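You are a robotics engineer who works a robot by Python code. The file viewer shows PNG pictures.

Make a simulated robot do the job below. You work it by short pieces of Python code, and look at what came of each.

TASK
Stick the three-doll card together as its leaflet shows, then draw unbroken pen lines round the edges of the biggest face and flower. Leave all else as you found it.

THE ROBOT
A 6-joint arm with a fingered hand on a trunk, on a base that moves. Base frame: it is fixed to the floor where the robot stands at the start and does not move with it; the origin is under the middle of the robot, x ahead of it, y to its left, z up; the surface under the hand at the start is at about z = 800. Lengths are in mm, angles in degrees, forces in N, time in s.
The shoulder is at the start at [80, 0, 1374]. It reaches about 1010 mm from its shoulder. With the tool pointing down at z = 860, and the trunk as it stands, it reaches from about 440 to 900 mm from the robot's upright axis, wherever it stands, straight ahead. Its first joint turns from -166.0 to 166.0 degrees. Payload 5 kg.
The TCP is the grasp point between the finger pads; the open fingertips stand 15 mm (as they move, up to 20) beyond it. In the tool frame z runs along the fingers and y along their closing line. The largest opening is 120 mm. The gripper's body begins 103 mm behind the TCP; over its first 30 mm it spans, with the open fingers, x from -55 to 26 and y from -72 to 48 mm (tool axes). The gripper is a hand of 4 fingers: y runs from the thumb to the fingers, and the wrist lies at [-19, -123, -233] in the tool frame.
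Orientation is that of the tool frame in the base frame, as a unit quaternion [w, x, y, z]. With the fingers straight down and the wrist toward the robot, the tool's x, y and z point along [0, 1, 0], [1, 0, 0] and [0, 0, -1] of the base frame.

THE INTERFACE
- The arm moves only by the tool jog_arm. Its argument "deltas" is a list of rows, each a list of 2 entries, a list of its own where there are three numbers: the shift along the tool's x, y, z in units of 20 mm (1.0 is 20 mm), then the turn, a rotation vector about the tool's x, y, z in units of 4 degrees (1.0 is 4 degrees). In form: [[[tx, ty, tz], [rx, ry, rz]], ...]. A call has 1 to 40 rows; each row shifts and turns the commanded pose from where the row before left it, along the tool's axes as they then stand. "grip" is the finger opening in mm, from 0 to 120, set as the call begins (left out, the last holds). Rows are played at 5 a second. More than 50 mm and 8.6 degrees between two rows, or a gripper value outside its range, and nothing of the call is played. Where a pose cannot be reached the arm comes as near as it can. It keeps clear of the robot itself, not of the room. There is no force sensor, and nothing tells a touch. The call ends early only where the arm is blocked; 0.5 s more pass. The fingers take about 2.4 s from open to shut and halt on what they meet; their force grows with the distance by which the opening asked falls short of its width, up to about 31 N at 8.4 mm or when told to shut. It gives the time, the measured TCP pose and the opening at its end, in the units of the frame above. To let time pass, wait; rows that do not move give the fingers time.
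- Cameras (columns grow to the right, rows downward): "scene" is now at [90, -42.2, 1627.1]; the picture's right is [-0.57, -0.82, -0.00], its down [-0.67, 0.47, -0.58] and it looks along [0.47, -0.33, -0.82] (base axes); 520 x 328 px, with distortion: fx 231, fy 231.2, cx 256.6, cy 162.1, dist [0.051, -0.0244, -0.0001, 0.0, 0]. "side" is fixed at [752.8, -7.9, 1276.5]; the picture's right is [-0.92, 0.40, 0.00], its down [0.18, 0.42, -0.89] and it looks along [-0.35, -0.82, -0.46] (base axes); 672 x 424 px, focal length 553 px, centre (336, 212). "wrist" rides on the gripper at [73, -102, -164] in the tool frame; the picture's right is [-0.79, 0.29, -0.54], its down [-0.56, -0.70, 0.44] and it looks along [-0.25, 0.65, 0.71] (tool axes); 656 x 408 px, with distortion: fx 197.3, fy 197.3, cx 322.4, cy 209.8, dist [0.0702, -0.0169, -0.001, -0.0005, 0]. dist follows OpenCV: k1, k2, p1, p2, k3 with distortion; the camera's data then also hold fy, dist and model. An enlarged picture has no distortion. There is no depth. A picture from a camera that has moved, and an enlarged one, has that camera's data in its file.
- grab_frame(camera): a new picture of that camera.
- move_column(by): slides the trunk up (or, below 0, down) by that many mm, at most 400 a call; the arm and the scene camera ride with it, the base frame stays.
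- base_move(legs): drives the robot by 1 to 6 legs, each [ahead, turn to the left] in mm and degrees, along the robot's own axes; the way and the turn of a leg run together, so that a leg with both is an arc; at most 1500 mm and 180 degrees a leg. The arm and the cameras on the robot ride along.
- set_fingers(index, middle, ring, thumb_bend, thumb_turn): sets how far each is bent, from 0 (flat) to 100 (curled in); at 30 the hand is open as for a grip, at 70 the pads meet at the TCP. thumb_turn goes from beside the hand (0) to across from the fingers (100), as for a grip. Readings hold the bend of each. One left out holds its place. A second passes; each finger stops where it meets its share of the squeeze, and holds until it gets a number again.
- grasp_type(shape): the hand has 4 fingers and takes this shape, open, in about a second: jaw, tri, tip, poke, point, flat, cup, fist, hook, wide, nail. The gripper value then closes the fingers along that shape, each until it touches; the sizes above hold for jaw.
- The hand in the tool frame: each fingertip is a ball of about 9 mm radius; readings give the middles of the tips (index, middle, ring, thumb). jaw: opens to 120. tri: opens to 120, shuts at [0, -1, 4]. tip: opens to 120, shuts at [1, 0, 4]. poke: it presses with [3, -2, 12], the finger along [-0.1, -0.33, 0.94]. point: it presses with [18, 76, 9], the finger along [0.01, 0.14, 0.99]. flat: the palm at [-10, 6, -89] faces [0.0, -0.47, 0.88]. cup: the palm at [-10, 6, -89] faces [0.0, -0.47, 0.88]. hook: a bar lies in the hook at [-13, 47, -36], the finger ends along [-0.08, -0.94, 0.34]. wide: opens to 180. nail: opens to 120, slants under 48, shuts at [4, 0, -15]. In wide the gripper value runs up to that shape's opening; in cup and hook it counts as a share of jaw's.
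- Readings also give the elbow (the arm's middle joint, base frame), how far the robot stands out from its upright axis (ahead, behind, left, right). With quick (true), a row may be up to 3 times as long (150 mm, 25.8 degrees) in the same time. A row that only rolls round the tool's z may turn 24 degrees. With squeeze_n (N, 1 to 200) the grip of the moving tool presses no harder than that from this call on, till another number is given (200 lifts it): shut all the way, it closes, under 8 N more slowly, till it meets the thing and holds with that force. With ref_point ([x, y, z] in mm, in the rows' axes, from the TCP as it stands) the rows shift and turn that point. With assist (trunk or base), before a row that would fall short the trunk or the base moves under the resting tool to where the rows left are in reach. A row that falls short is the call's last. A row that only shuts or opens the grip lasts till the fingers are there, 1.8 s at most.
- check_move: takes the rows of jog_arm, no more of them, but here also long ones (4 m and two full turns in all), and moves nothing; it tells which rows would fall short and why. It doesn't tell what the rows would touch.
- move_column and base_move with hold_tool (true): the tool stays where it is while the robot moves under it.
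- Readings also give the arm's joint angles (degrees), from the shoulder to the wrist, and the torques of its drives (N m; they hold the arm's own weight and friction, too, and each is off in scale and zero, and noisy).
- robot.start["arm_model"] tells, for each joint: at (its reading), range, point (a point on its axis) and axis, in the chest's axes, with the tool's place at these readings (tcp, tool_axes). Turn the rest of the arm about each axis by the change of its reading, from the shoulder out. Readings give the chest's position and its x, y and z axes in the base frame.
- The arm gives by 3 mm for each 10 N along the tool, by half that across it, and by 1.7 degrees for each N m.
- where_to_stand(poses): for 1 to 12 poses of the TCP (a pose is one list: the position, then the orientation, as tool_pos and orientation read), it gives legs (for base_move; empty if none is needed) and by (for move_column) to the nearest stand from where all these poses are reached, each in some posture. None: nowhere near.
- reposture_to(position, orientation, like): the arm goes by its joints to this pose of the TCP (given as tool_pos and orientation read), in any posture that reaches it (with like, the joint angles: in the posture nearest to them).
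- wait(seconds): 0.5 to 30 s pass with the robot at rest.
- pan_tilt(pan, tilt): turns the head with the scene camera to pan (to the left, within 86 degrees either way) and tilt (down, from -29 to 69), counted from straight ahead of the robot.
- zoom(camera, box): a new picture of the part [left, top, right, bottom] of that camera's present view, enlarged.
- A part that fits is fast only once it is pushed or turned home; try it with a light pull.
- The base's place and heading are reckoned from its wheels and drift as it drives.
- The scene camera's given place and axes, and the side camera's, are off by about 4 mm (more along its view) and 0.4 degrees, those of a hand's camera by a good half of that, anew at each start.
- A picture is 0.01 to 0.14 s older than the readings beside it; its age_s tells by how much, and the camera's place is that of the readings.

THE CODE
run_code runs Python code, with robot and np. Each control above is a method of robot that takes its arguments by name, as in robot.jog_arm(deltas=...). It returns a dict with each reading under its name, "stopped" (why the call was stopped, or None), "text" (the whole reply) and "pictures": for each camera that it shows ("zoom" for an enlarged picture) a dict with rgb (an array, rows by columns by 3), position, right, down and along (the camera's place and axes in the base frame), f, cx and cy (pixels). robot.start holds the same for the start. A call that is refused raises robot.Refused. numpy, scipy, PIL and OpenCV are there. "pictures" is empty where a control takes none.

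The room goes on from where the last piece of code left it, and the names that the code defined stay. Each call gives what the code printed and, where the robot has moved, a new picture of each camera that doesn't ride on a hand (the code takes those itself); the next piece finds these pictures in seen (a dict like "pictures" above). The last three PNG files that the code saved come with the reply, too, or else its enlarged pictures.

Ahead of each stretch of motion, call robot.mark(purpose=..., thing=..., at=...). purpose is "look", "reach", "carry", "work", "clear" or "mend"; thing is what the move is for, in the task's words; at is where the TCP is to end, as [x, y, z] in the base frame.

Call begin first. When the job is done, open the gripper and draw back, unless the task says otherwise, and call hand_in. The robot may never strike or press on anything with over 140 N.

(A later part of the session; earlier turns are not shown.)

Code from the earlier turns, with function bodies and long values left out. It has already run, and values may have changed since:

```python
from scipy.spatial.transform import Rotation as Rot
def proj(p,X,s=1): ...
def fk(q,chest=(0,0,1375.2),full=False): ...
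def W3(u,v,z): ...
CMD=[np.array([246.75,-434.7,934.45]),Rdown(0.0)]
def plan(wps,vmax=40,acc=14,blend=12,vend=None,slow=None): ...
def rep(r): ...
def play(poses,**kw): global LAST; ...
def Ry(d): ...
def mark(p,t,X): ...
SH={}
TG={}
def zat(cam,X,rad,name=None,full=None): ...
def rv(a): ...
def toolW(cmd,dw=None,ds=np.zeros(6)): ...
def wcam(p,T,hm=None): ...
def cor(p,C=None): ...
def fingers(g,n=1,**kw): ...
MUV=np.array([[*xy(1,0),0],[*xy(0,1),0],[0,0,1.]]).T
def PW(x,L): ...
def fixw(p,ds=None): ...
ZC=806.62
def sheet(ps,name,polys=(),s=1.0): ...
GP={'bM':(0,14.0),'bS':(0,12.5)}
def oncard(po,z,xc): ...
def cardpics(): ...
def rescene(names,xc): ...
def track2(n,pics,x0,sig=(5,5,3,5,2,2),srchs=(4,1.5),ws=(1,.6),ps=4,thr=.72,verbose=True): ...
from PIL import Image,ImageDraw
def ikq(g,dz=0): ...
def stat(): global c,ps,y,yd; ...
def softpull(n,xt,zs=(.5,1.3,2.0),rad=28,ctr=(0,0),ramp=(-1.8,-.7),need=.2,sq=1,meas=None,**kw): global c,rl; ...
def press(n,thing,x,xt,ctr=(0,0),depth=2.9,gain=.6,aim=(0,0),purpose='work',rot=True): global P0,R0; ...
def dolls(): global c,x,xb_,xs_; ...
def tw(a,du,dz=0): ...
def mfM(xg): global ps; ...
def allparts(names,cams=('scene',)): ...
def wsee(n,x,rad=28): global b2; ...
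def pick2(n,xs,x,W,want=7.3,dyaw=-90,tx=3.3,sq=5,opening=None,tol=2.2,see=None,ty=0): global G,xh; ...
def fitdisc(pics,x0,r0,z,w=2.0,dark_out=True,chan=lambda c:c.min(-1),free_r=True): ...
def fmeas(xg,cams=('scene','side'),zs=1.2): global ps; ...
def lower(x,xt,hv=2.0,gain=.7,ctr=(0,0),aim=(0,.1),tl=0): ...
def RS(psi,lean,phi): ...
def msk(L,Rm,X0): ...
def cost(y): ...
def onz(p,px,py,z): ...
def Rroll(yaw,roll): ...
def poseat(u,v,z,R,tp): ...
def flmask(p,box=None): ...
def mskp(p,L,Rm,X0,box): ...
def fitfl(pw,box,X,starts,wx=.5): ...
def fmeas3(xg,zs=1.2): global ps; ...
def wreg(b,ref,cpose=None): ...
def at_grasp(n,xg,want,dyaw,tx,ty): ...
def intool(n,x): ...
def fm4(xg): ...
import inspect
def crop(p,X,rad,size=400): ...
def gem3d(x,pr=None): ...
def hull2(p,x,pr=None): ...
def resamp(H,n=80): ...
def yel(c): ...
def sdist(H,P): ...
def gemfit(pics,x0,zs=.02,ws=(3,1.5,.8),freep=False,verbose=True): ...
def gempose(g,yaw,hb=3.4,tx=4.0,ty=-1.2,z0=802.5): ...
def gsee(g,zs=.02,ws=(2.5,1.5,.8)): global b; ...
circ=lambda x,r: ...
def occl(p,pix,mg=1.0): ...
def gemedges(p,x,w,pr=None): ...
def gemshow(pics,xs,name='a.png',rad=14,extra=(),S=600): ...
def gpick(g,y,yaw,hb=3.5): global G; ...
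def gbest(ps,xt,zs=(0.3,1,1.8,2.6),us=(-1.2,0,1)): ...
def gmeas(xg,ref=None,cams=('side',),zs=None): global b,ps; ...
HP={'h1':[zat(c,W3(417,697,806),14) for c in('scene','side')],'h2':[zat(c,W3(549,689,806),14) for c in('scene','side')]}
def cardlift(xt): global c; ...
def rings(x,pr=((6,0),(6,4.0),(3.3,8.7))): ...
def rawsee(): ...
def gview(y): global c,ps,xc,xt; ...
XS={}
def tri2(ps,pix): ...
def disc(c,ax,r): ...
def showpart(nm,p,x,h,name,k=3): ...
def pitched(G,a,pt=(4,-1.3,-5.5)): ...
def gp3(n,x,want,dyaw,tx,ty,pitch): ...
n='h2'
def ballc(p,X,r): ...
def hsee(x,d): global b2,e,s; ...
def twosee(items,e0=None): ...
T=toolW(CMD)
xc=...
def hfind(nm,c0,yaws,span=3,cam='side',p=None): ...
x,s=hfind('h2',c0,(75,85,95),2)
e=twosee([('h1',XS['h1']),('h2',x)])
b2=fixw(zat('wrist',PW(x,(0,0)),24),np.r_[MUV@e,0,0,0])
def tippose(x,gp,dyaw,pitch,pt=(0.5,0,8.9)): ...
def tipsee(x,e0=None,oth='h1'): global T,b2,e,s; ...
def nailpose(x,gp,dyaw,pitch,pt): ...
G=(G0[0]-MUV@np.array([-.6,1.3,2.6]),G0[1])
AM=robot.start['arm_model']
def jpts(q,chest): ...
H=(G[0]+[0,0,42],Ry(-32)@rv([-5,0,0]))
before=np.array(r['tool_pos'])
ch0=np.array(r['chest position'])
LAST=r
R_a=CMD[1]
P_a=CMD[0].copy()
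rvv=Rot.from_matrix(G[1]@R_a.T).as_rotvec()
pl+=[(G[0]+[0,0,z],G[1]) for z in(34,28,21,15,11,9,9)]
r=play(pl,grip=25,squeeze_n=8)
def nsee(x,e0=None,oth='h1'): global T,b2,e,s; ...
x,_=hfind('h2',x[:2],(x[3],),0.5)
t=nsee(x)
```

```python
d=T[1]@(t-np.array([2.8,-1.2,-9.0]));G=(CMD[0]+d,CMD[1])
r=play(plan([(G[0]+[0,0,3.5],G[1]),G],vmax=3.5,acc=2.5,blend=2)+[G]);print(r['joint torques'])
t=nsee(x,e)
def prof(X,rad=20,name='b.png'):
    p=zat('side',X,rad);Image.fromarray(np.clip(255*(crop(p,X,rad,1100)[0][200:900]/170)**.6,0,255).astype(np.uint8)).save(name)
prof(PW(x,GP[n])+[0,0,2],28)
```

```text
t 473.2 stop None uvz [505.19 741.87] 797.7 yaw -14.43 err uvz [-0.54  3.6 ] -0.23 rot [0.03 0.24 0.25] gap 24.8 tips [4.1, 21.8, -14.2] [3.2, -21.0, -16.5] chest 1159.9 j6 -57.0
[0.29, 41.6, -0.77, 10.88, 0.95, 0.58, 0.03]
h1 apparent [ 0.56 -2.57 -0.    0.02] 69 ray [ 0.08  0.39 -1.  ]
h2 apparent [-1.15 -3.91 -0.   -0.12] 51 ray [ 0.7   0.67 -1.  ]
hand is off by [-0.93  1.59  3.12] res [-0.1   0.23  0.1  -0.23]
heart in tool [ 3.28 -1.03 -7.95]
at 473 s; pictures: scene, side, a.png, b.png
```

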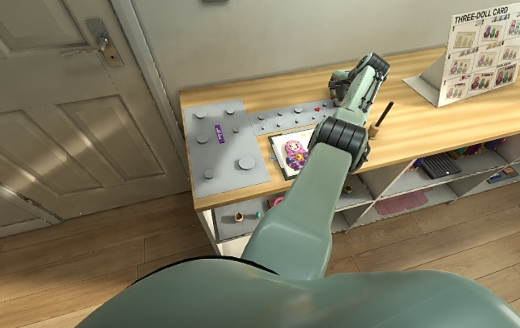

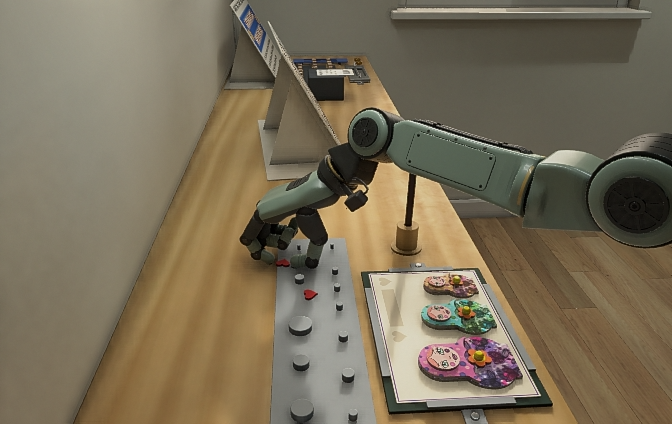

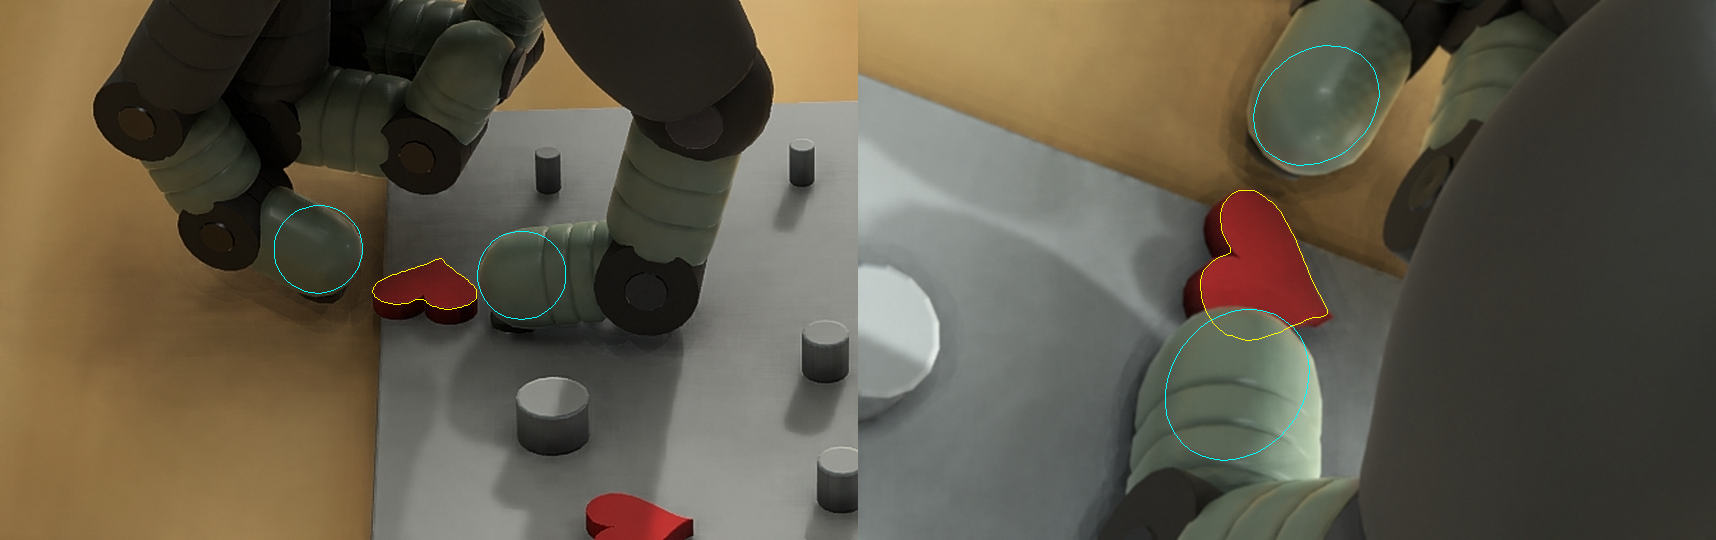

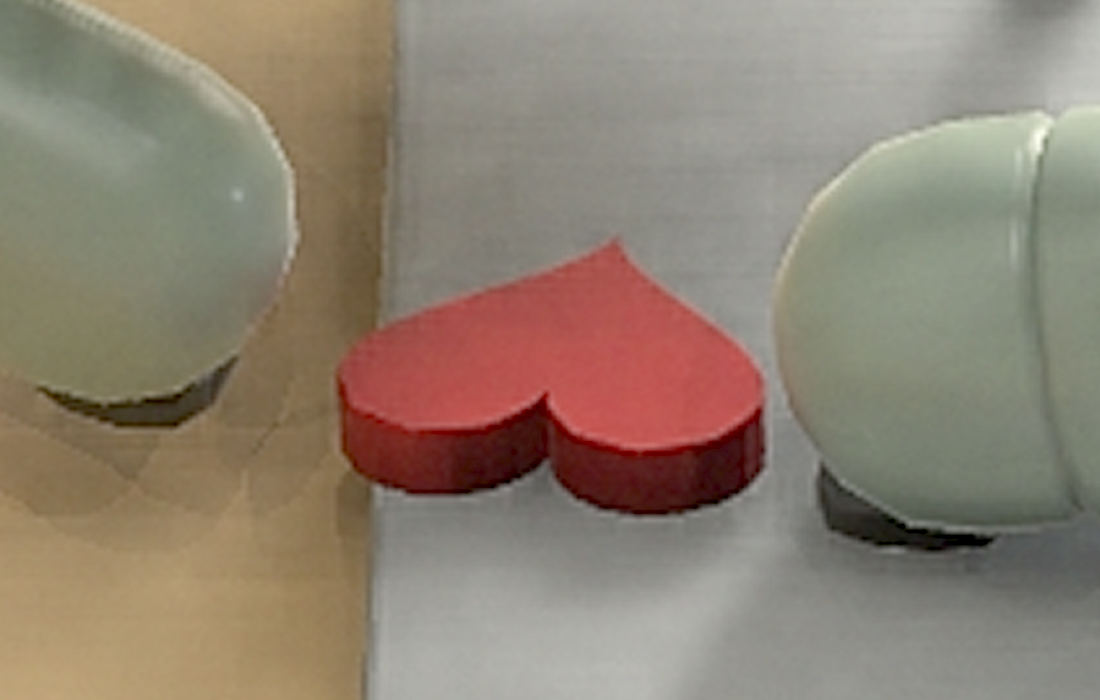

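```python
G=(CMD[0]+T[1]@np.array([.4,0,0])-[0,0,1.2],CMD[1]);r=play([G,G]);print(r['joint torques'])
t=nsee(x,e);prof(PW(x,GP[n])+[0,0,2],28)
```

```text
t 473.9 stop None uvz [505.33 741.49] 798.0 yaw -14.43 err uvz [-0.02  3.12] 1.27 rot [0.03 0.24 0.25] gap 24.5 tips [4.1, 21.8, -14.2] [3.2, -21.0, -16.5] chest 1159.9 j6 -57.2
[1.0, 40.77, 0.0, 8.73, 0.78, 0.47, -0.07]
h1 apparent [ 0.41 -2.17 -0.    0.04] 64 ray [ 0.09  0.39 -1.  ]
h2 apparent [-2.08 -3.79 -0.   -0.17] 53 ray [ 0.71  0.67 -1.  ]
hand is off by [-0.88  0.69  4.32] res [-0.09  0.19  0.09 -0.19]
heart in tool [ 3.15 -0.17 -7.88]
at 474 s; pictures: scene, side, a.png, b.png
```

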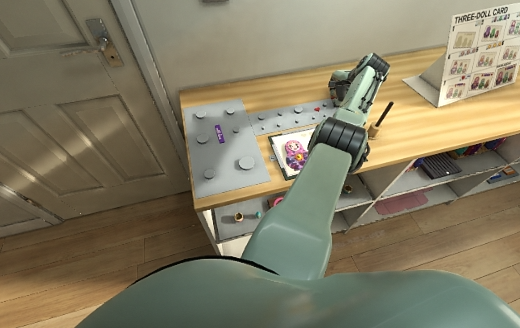

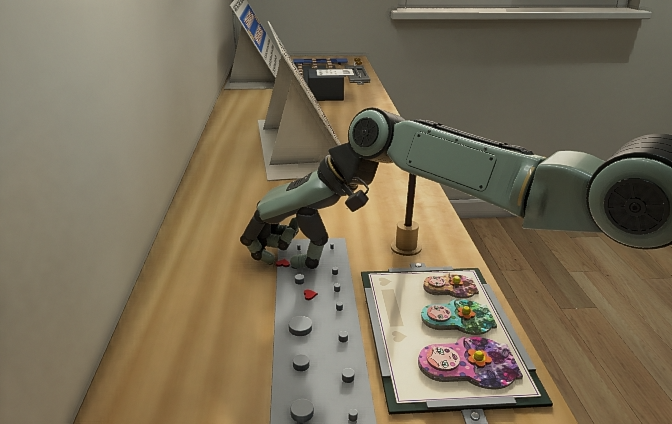

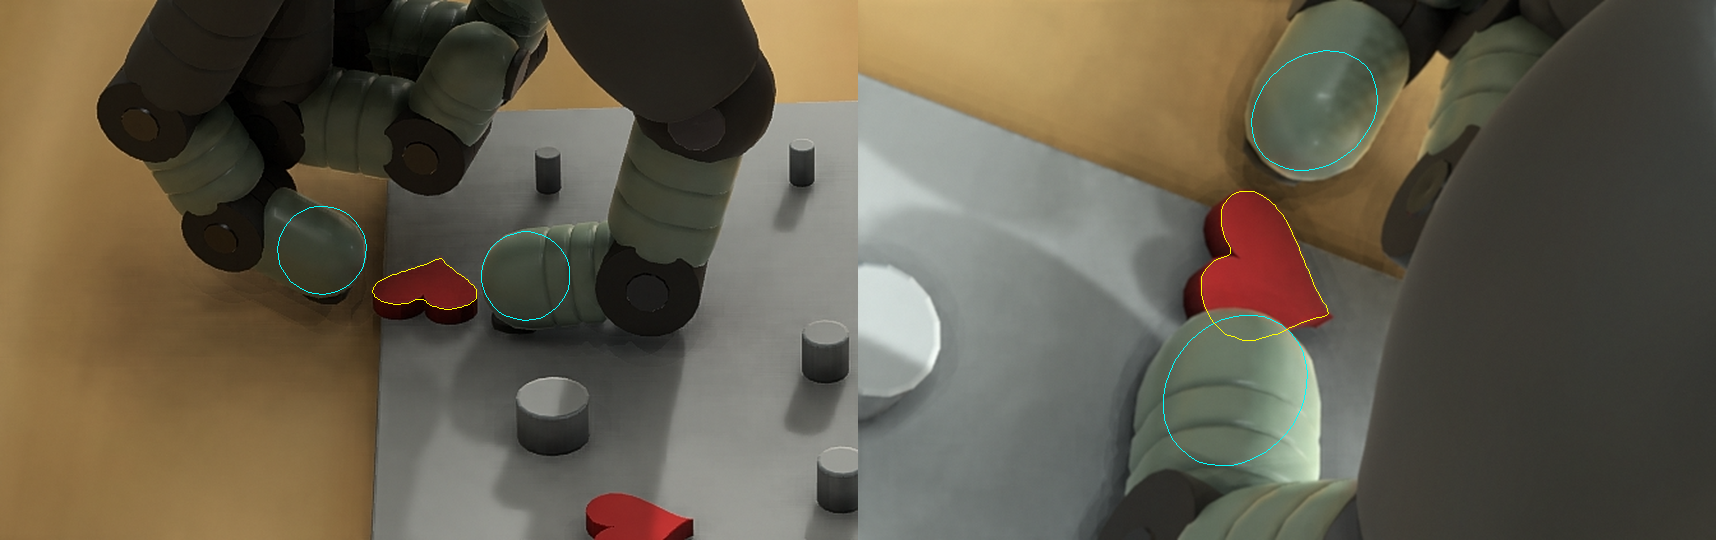

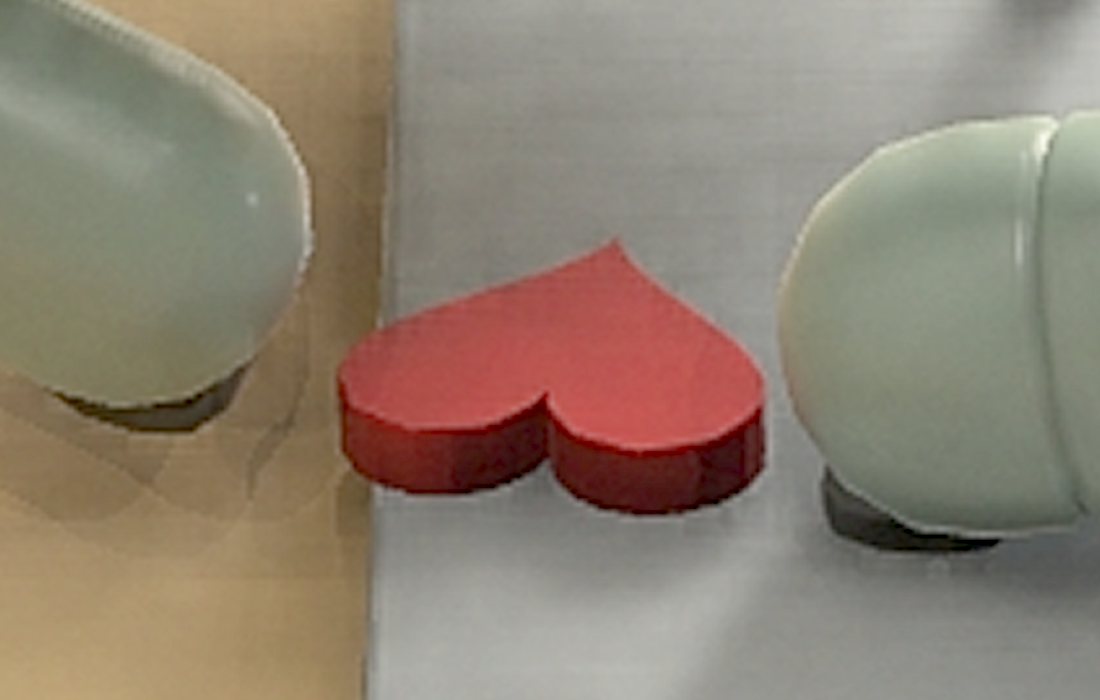

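```python
G0=nailpose(x,GP[n],-94,-1.3,(2.9,-1.0,-8.9));G=(G0[0]-MUV@np.array([-1.1,1.7,2.5]),G0[1]);print(ikq(G))
Rm=Rot.from_matrix(G[1]@CMD[1].T).as_rotvec();Rh=Rot.from_rotvec(Rm*.5).as_matrix()@CMD[1]
r=play([(CMD[0]+[0,0,3],CMD[1]),((CMD[0]+G[0])/2+[0,0,4.5],Rh),(G[0]+[0,0,3],G[1]),(G[0]+[0,0,1.2],G[1]),G,G]);print(r['joint torques'])
t=nsee(x);prof(PW(x,GP[n])+[0,0,2],28)
```

```text
(array([ 63.,  74.,   0.,  12.,  21., -53., -35.]), np.float64(0.9))
t 475.2 stop None uvz [503.5  738.84] 798.0 yaw -16.44 err uvz [-1.92  1.2 ] 0.49 rot [-0.18 -0.43  0.4 ] gap 25.5 tips [4.1, 21.8, -14.2] [3.0, -22.5, -15.0] chest 1159.8 j6 -52.8
[0.14, 42.34, -0.01, 11.33, 1.01, 0.64, -0.06]
h1 apparent [ 1.4  -0.26 -0.    0.  ] 74 ray [ 0.09  0.28 -1.  ]
h2 apparent [ 0.11 -1.98 -0.   -0.12] 54 ray [ 0.67  0.55 -1.  ]
hand is off by [-1.87 -0.1   2.93] res [-0.21  0.47  0.21 -0.47]
heart in tool [ 2.68  0.95 -8.42]
at 475 s; pictures: scene, side, a.png, b.png
```

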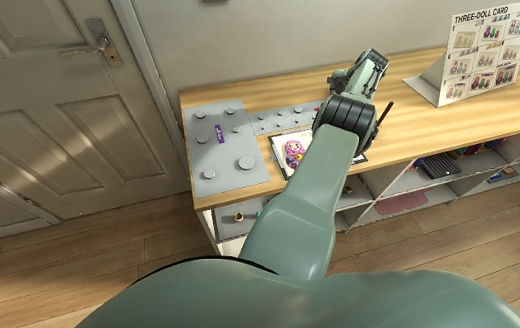

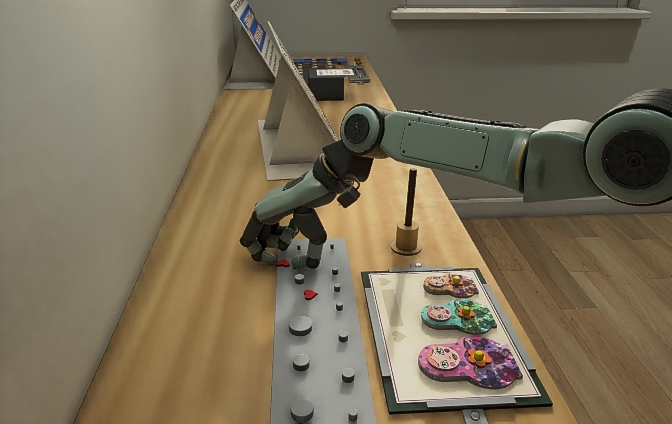

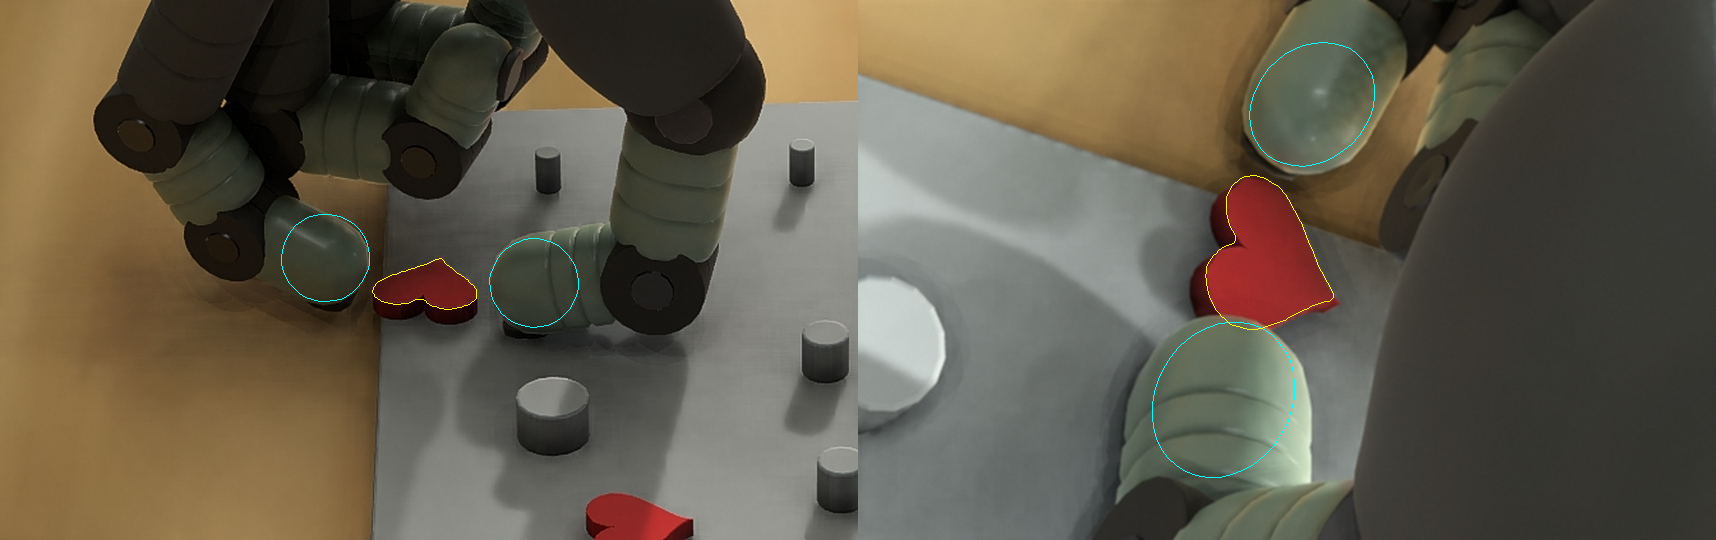

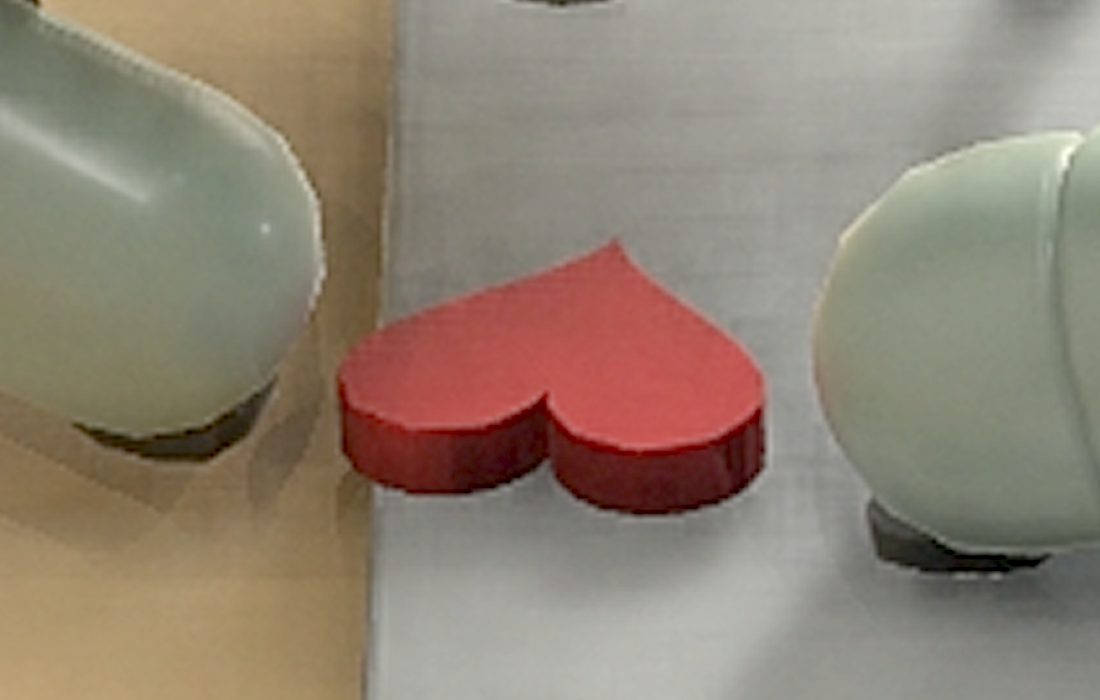

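```python
r=fingers(0,squeeze_n=3);print(r['joint torques'])
x1,_=hfind('h2',x[:2],(x[3],),0.8);print(x1-x);t=nsee(x1,e);prof(PW(x,GP[n])+[0,0,2],28)
```

```text
t 476.5 stop None uvz [504.93 740.5 ] 797.3 yaw -16.44 err uvz [-0.49  2.87] -0.21 rot [-0.29 -0.48  0.4 ] gap 15.1 tips [4.2, 16.3, -14.2] [3.1, -18.3, -16.6] chest 1159.8 j6 -52.7
[1.35, 42.09, -0.23, 10.01, 0.42, 0.34, -0.05]
(76, array([503.96, 736.78, 806.75,  78.47,  -0.  ,   0.  ]))
[-0.32 -1.9   0.    1.43 -0.   -0.  ]
h1 apparent [ 1.68 -0.93 -0.   -0.  ] 81 ray [ 0.09  0.28 -1.  ]
h2 apparent [ 0.39 -2.73 -0.   -0.1 ] 43 ray [ 0.67  0.54 -1.  ]
hand is off by [-2.17  0.6   2.99] res [-0.23  0.52  0.23 -0.52]
heart in tool [ 1.94 -1.64 -8.42]
at 477 s; pictures: scene, side, a.png, b.png
```

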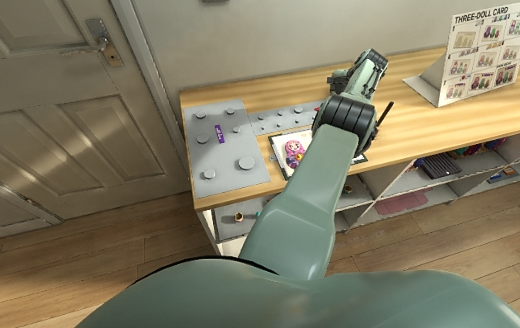

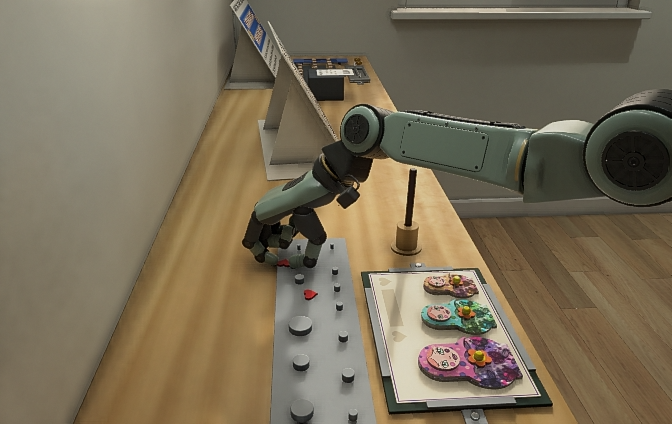

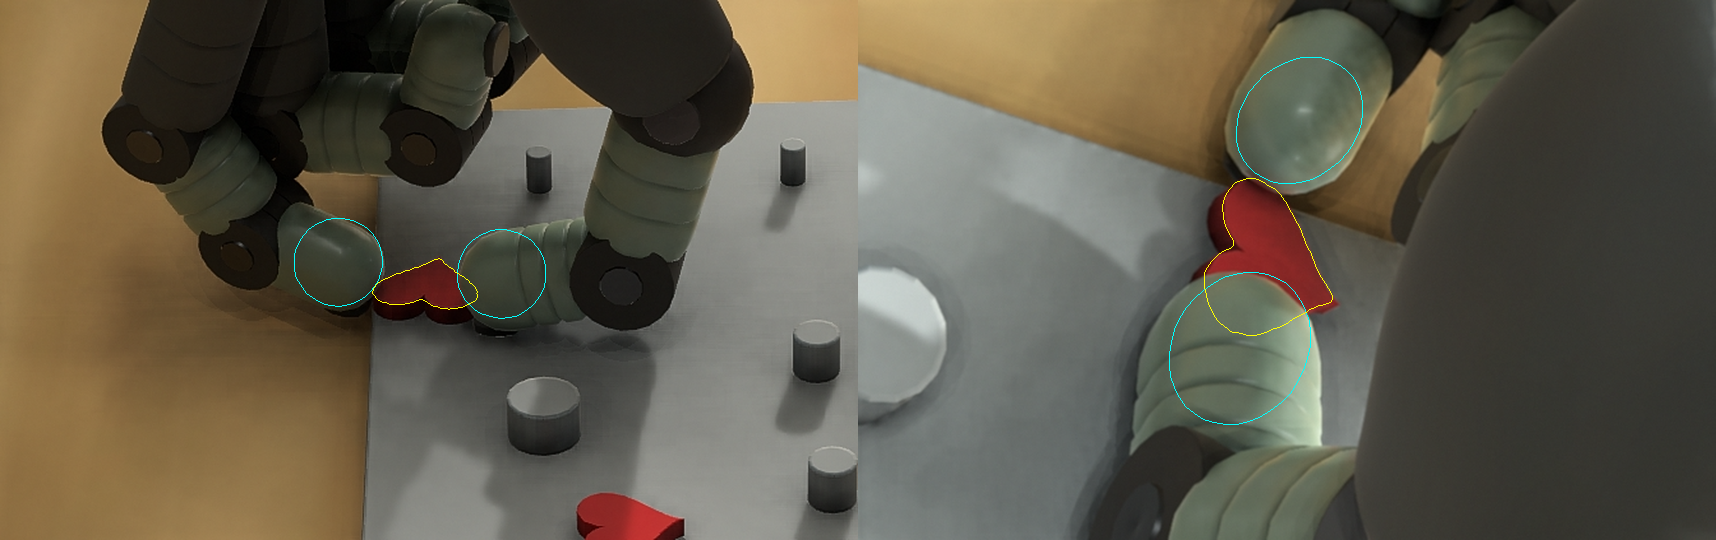

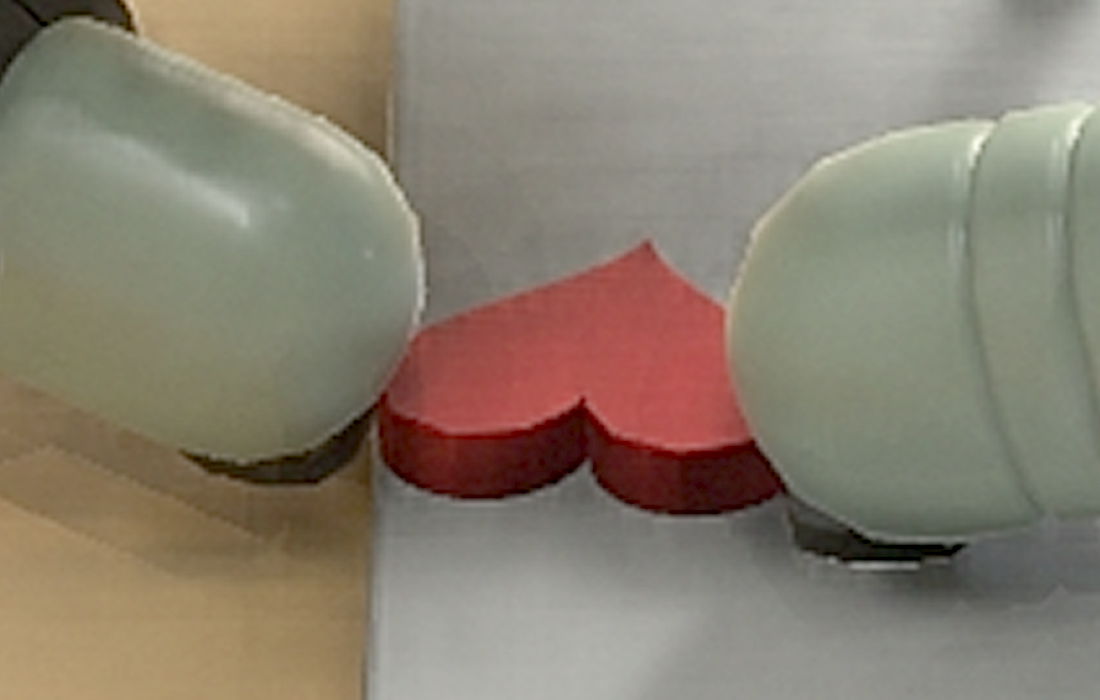

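```python
mark('carry','heart',PW(oncard(TG[n],ZC+4,xc),GP[n]));yv=CMD[1]@np.array([0,-1,0]);yv[2]=0
r=play([(CMD[0]+[0,0,z]+k*yv,CMD[1]) for z,k in((1.5,0),(3.5,1),(5,3.5),(5.5,6),(5.5,6))]);print(r['joint torques'])
prof(PW(x1,GP[n])+[0,0,7]+6*yv,28)
b2=fixw(zat('wrist',PW(x1,(0,0))+[0,0,5]+6*yv,26),np.r_[MUV@e,0,0,0]);s=zat('side',PW(x1,(0,0))+6*yv,20)
xg=x1.copy();xg[:3]+=MUV.T@(6*yv)+[0,0,5.5];sheet([s,b2],'a.png',[(PW(xg,SH[n]),'yellow')],1.3)
```

```text
t 478.0 stop None uvz [502.26 732.68] 801.3 yaw -16.44 err uvz [-1.42  0.79] -1.71 rot [-0.29 -0.48  0.4 ] gap 0.1 tips [6.0, 7.0, -14.3] [2.7, -11.2, -15.8] chest 1159.9 j6 -60.5
[0.78, 43.79, 0.38, 10.66, 1.18, 0.85, -0.03]
at 478 s; pictures: scene, side, b.png, a.png
```

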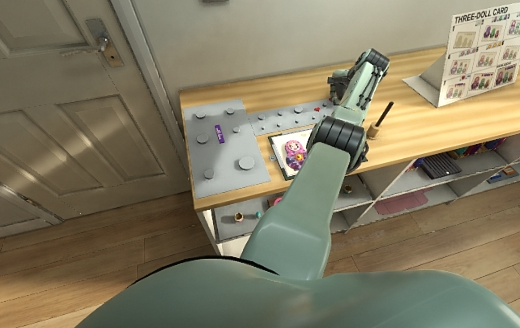

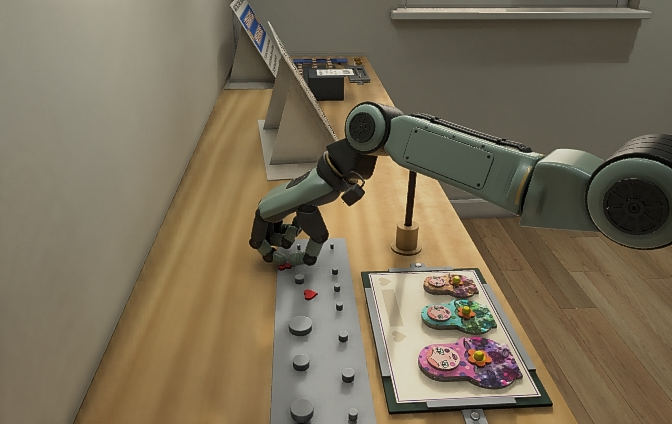

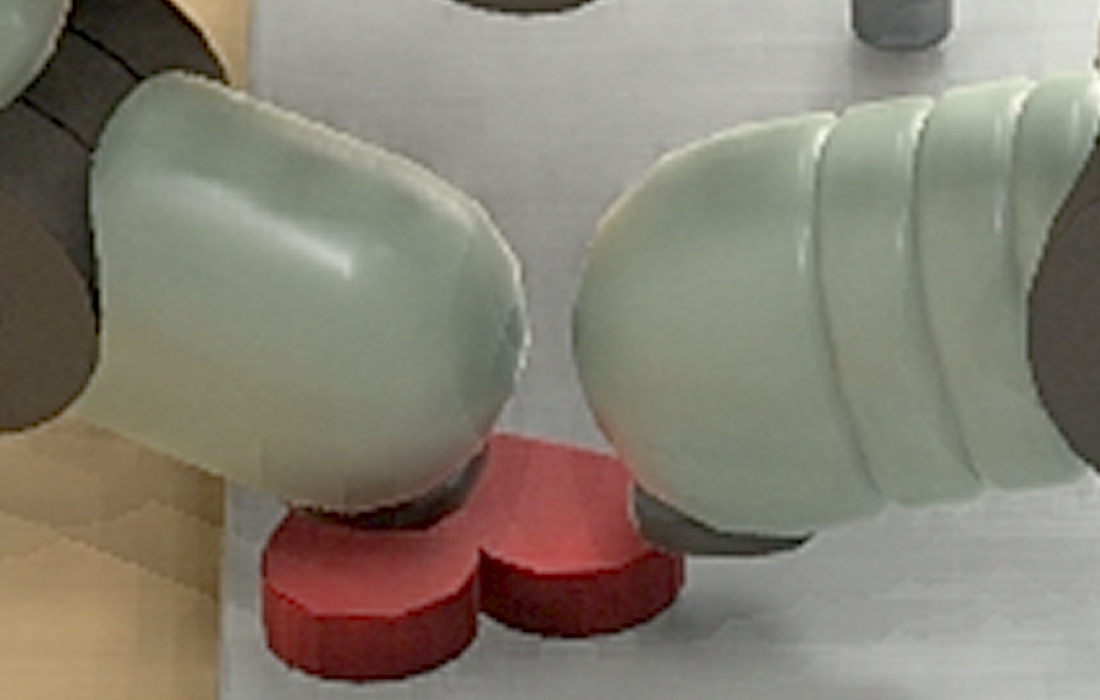

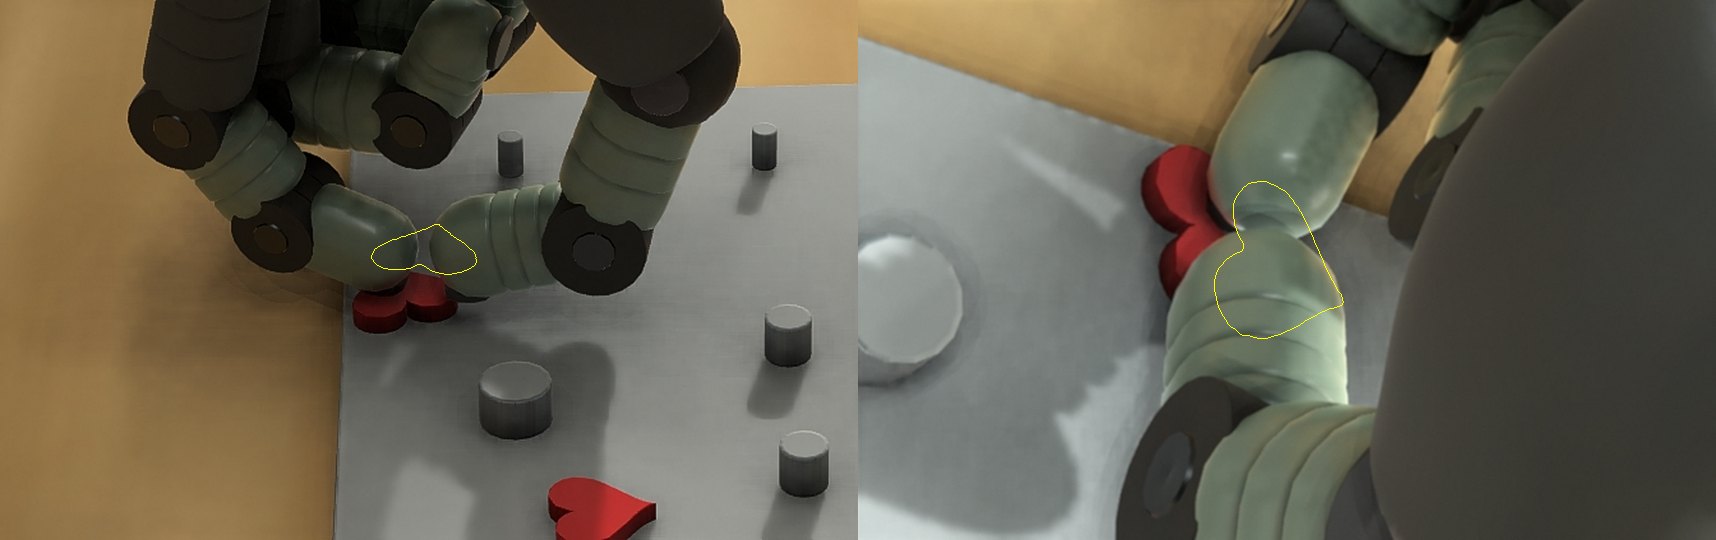

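```python
c0=onz(s,405/858*672,292/540*424,806.75);print(c0)
GP['h1']=(2.6,1.25);n='h1';x=XS['h1']
G0=nailpose(x,GP[n],-46,0,(3.0,-1.3,-8.1));G=(G0[0]-MUV@np.array([-.5,1.3,1.5]),G0[1])
for g in(G,nailpose(oncard(TG['h1'],ZC+4,xc),GP[n],-46,0,(3.0,-1.3,-8.1))):
    q,er=ikq(g);print(q,er,(MUV.T@jpts(q,np.array(LAST['chest position']))[3]).round(0),ikq(g,25))
mark('reach','heart',G[0]);U=CMD[0].copy();U[2]=816;V=G[0].copy();V[2]=816
pl=plan([(U,CMD[1]),(V,G[1]),(G[0]+[0,0,9],G[1])],vmax=30,acc=10,blend=6)
r=play(pl[:1]);r=play(pl[1:]+[pl[-1]],grip=20.5,squeeze_n=8)
x2,_=hfind('h2',c0,(98,110,122),2.5);XS['h2']=x2
t=nsee(x,oth='h2')
```

```text
[494.15 735.94]
[ 56.  47.   0.  71.  -2. -80.   2.] 0.0 [168. 335. 911.] (array([ 56.,  48.,   0.,  72.,  -2., -83.,   2.]), np.float64(0.0))
[ 53.  28.   0. 107.  -8. -99.   9.] 0.0 [ 99. 262. 819.] (array([  53.,   31.,    0.,  109.,   -8., -103.,    8.]), np.float64(0.0))
t 478.7 stop None uvz [502.93 732.91] 807.4 yaw -16.44 err uvz [-0.76  1.02] -0.49 rot [-0.29 -0.48  0.4 ] gap 0.1 tips [6.3, 5.8, -14.6] [2.4, -8.6, -16.9] chest 1159.9 j6 -61.2
t 480.5 stop None uvz [422.79 698.81] 806.7 yaw -39.01 err uvz [-0.26  2.05] -1.15 rot [-0.33 -0.14  0.3 ] gap 21.0 tips [3.5, 19.9, -15.1] [3.2, -19.5, -16.7] chest 1159.9 j6 -81.0
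(25, array([497.87, 741.15, 806.75, 127.06,  -0.  ,  -0.  ]))
h2 apparent [-2.63 -2.2   0.    0.  ] 0 ray [ 1.21  0.48 -1.  ]
h1 apparent [-0.42 -0.26 -0.   -0.04] 62 ray [ 0.71  0.22 -1.  ]
hand is off by [-3.35 -0.53  5.06] res [ 0.16 -0.3  -0.16  0.3 ]
heart in tool [1.97 1.9  4.46]
at 481 s; pictures: scene, side, a.png
```

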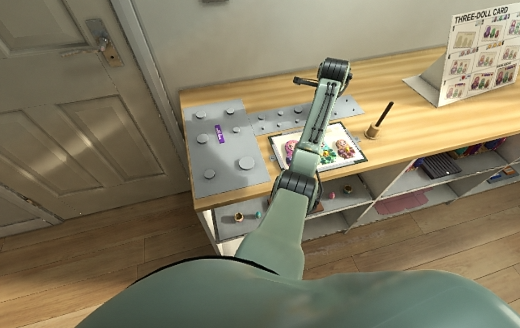

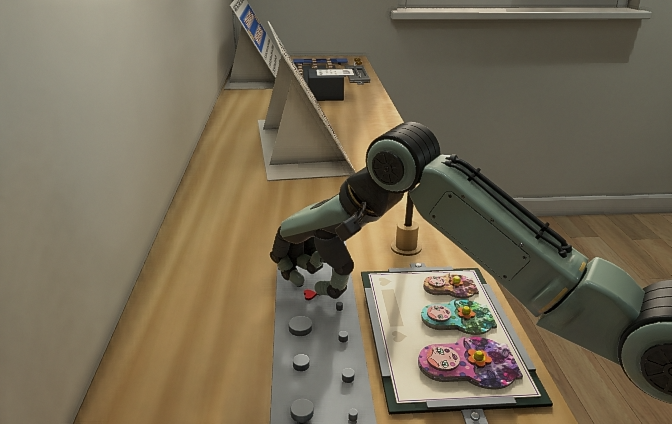

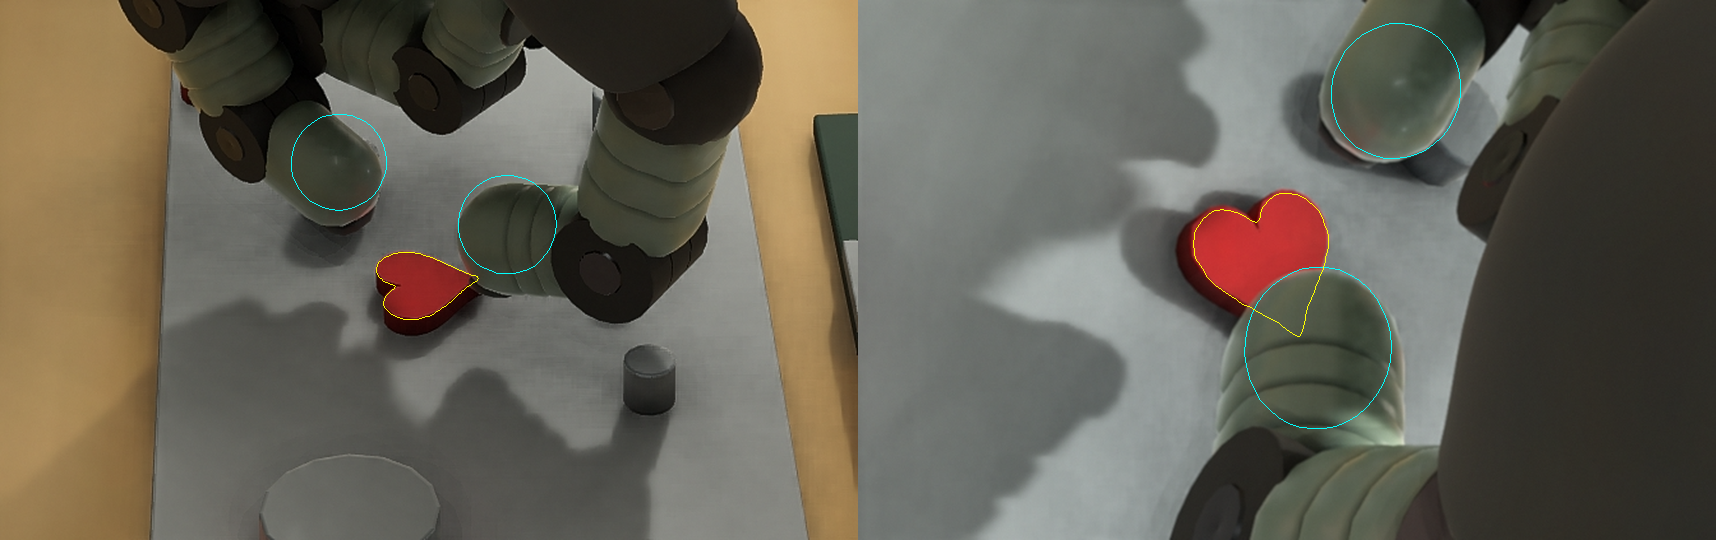

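```python
POST={}
for nm,q,rr in(('big',(344,714),15),('p382',(382.7,658.8),4.5),('p319',(319,659.5),6.6),('p428',(427.8,658.9),4.5),('p453',(452.8,713.8),6.9),('p473',(472.7,658.8),4.5)):
    o=[]
    for p in HP['h1']:
        pix=proj(cor(p),W3(*q,811.8));H_,W_=p['rgb'].shape[:2]
        if 20<pix[0]<W_-20 and 20<pix[1]<H_-20:o.append(fitdisc([p],q,rr,811.8,w=2.0))
    print(nm,[(a_[0].round(2).tolist(),round(a_[1],2),round(a_[2],2)) for a_ in o]);POST[nm]=o[-1][:2] if o else None
def postsee(nm,e0):
    c0,rr=POST[nm];X=W3(*c0,811.8);p=fixw(zat('wrist',X,rr+10));d=MUV.T@(X-cor(p)['position']);d=d/-d[2]
    c1,r1,rs=fitdisc([p],c0-e0[:2]-d[:2]*e0[2],rr,811.8,w=1.5,free_r=False);print(nm,'apparent',c1-c0,round(rs,2),'ray',d);return d,c1-c0,p
POST['big']=fitdisc([zat('side',W3(344,714,811),24)],(344,714),15,811.8,w=2.0)[:2];print(POST['big'])
o=[postsee(k,np.array([-.3,.5,1])) for k in('big','p382')];sheet([k[2] for k in o],'a.png',[(circ(np.r_[POST[k][0]+oo[1],811.8,0,0,0],POST[k][1]),'cyan') for k,oo in zip(('big','p382'),o)],1)
```

```text
big [([342.8, 713.41], np.float64(15.25), np.float64(0.12)), ([342.99, 713.9], np.float64(15.26), np.float64(0.1))]
p382 [([382.86, 658.41], np.float64(4.56), np.float64(0.11)), ([382.94, 659.0], np.float64(4.55), np.float64(0.02))]
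p319 [([317.92, 658.51], np.float64(5.92), np.float64(0.07))]
p428 [([427.63, 658.28], np.float64(4.51), np.float64(0.1)), ([427.81, 658.92], np.float64(4.55), np.float64(0.09))]
p453 [([452.54, 713.16], np.float64(6.89), np.float64(0.1)), ([452.76, 713.75], np.float64(6.93), np.float64(0.1))]
p473 [([472.43, 658.2], np.float64(4.5), np.float64(0.1)), ([472.72, 658.84], np.float64(4.55), np.float64(0.09))]
(array([343.08, 713.92]), np.float64(15.206614095290607))
big apparent [ 0.19 -0.13] 0.1 ray [ 0.28  0.32 -1.  ]
p382 apparent [-0.06  0.1 ] 0.11 ray [ 0.53 -0.02 -1.  ]
at 481 s; pictures: a.png
```

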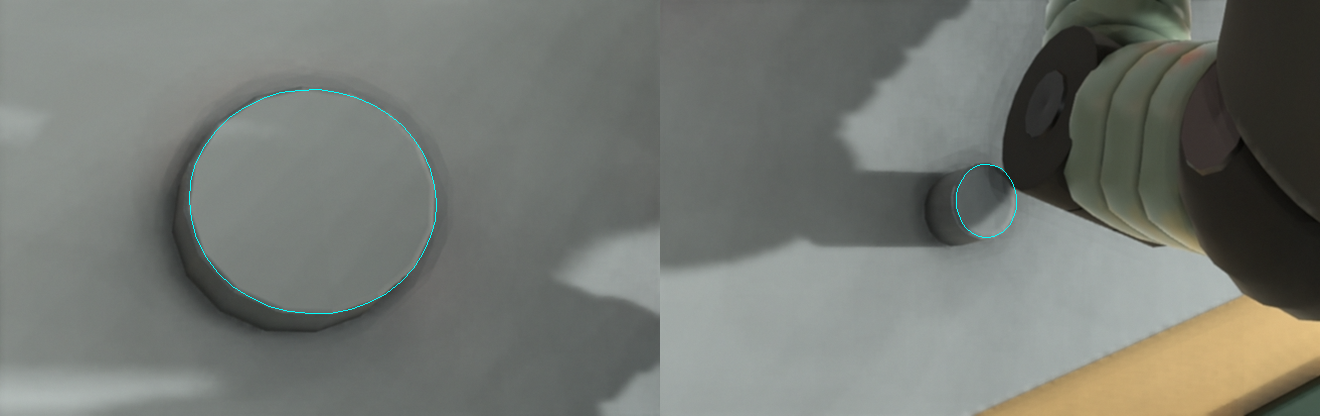

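```python
import inspect
s=zat('side',PW(x,(0,0))+[0,0,3],20);b2=fixw(zat('wrist',PW(x,(0,0))+[0,0,3],30));sc=zat('scene',PW(x,(0,0)),60)
s2=zat('side',W3(455,715,805),70)
sheet([s,b2,sc,s2],'a.png',[(PW(x,SH[n]),'yellow')],1.0)
print(np.round(SH['h1'][::5],1))
```

```text
[[ -6.1   9.3]
 [ -8.6   8.2]
 [-10.4   6.3]
 [-10.8   3.6]
 [-10.1   1. ]
 [ -8.4  -1.1]
 [ -6.6  -3.1]
 [ -4.5  -4.8]
 [ -2.5  -6.7]
 [ -0.8  -8.8]
 [  1.3  -8.4]
 [  3.   -6.3]
 [  5.1  -4.5]
 [  7.1  -2.7]
 [  8.9  -0.8]
 [ 10.4   1.5]
 [ 10.9   4.1]
 [ 10.2   6.6]
 [  8.2   8.5]
 [  5.7   9.3]
 [  3.    8.7]
 [  1.    7. ]
 [ -1.2   7.5]
 [ -3.5   8.9]]
at 481 s; pictures: a.png
```

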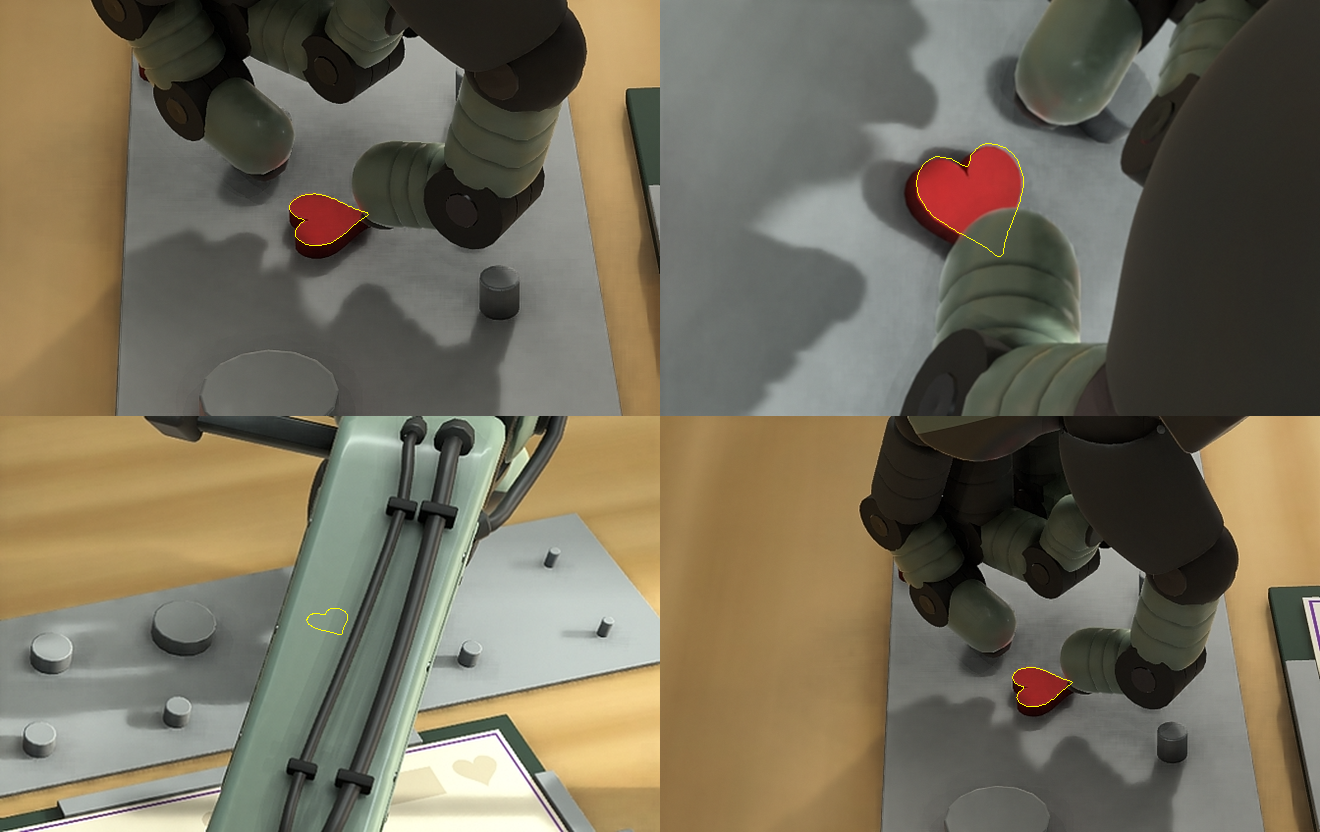

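```python
G0=nailpose(x,GP[n],-46,0,(3.0,-1.3,-8.0))
e=np.array([-.6,-.1,1.3]);G=(G0[0]-MUV@e,G0[1])
mark('reach','heart',G[0])
pl=plan([(G[0]+[0,0,4],G[1]),G],vmax=3.5,acc=3,blend=1.5);r=play(pl+[pl[-1]]);print(r['joint torques'])
def offs(e0,names=('big','p382')):
    A=[];B=[]
    for nm in names:
        d,sh,p=postsee(nm,e0);A+=[[1,0,d[0]],[0,1,d[1]]];B+=list(-sh)
    return A,B
A_,B_=offs(e)
p=fixw(zat('wrist',PW(x,(0,0)),24));d=MUV.T@(PW(x,(0,0))-cor(p)['position']);d=d/-d[2]
y=x.copy();y[:2]-=e[:2]+d[:2]*e[2];y=track2(n,[p],y,sig=(8,8,.005,.3,.001,.001),srchs=(),ws=(1.2,.8,.5))
A_+=[[1,0,d[0]],[0,1,d[1]]];B_+=list((x-y)[:2]);e=np.linalg.lstsq(np.array(A_),np.array(B_),rcond=None)[0];print('e',e,np.array(A_)@e-B_)
T=toolW(CMD);print('heart in tool',T[1].T@(PW(x,GP[n])-T[0]-MUV@e))
s=zat('side',PW(x,(0,0))+[0,0,3],20);b2=fixw(zat('wrist',PW(x,(0,0))+[0,0,3],26),np.r_[MUV@e,0,0,0]);tp=np.array(LAST['fingertips'])
sheet([s,b2],'a.png',[(ballc(s,T[0]+MUV@e+T[1]@tp[i],9),'cyan') for i in(0,3)]+[(PW(x,SH[n]),'yellow')],1.3);prof(PW(x,(0,0))+[0,0,2],26)
```

```text
t 481.8 stop None uvz [422.68 698.24] 798.0 yaw -38.9 err uvz [-0.48  0.08] -1.15 rot [-0.36 -0.03  0.41] gap 21.0 tips [3.5, 19.9, -15.1] [3.2, -19.5, -16.7] chest 1159.9 j6 -80.0
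[0.45, 36.33, 0.06, 9.46, 0.1, 0.55, -0.09]
big apparent [0.6  0.78] 0.09 ray [ 0.29  0.33 -1.  ]
p382 apparent [-0.44  1.83] 0.15 ray [ 0.56 -0.04 -1.  ]
h1 pose [415.96 698.69 806.67   6.47   0.     0.01] n [] [76] med res 0.1
e [-1.24 -1.45  2.3 ] [ 0.03  0.1  -0.4   0.3   0.38 -0.4 ]
heart in tool [ 3.36  0.15 -7.  ]
at 482 s; pictures: scene, side, a.png, b.png
```

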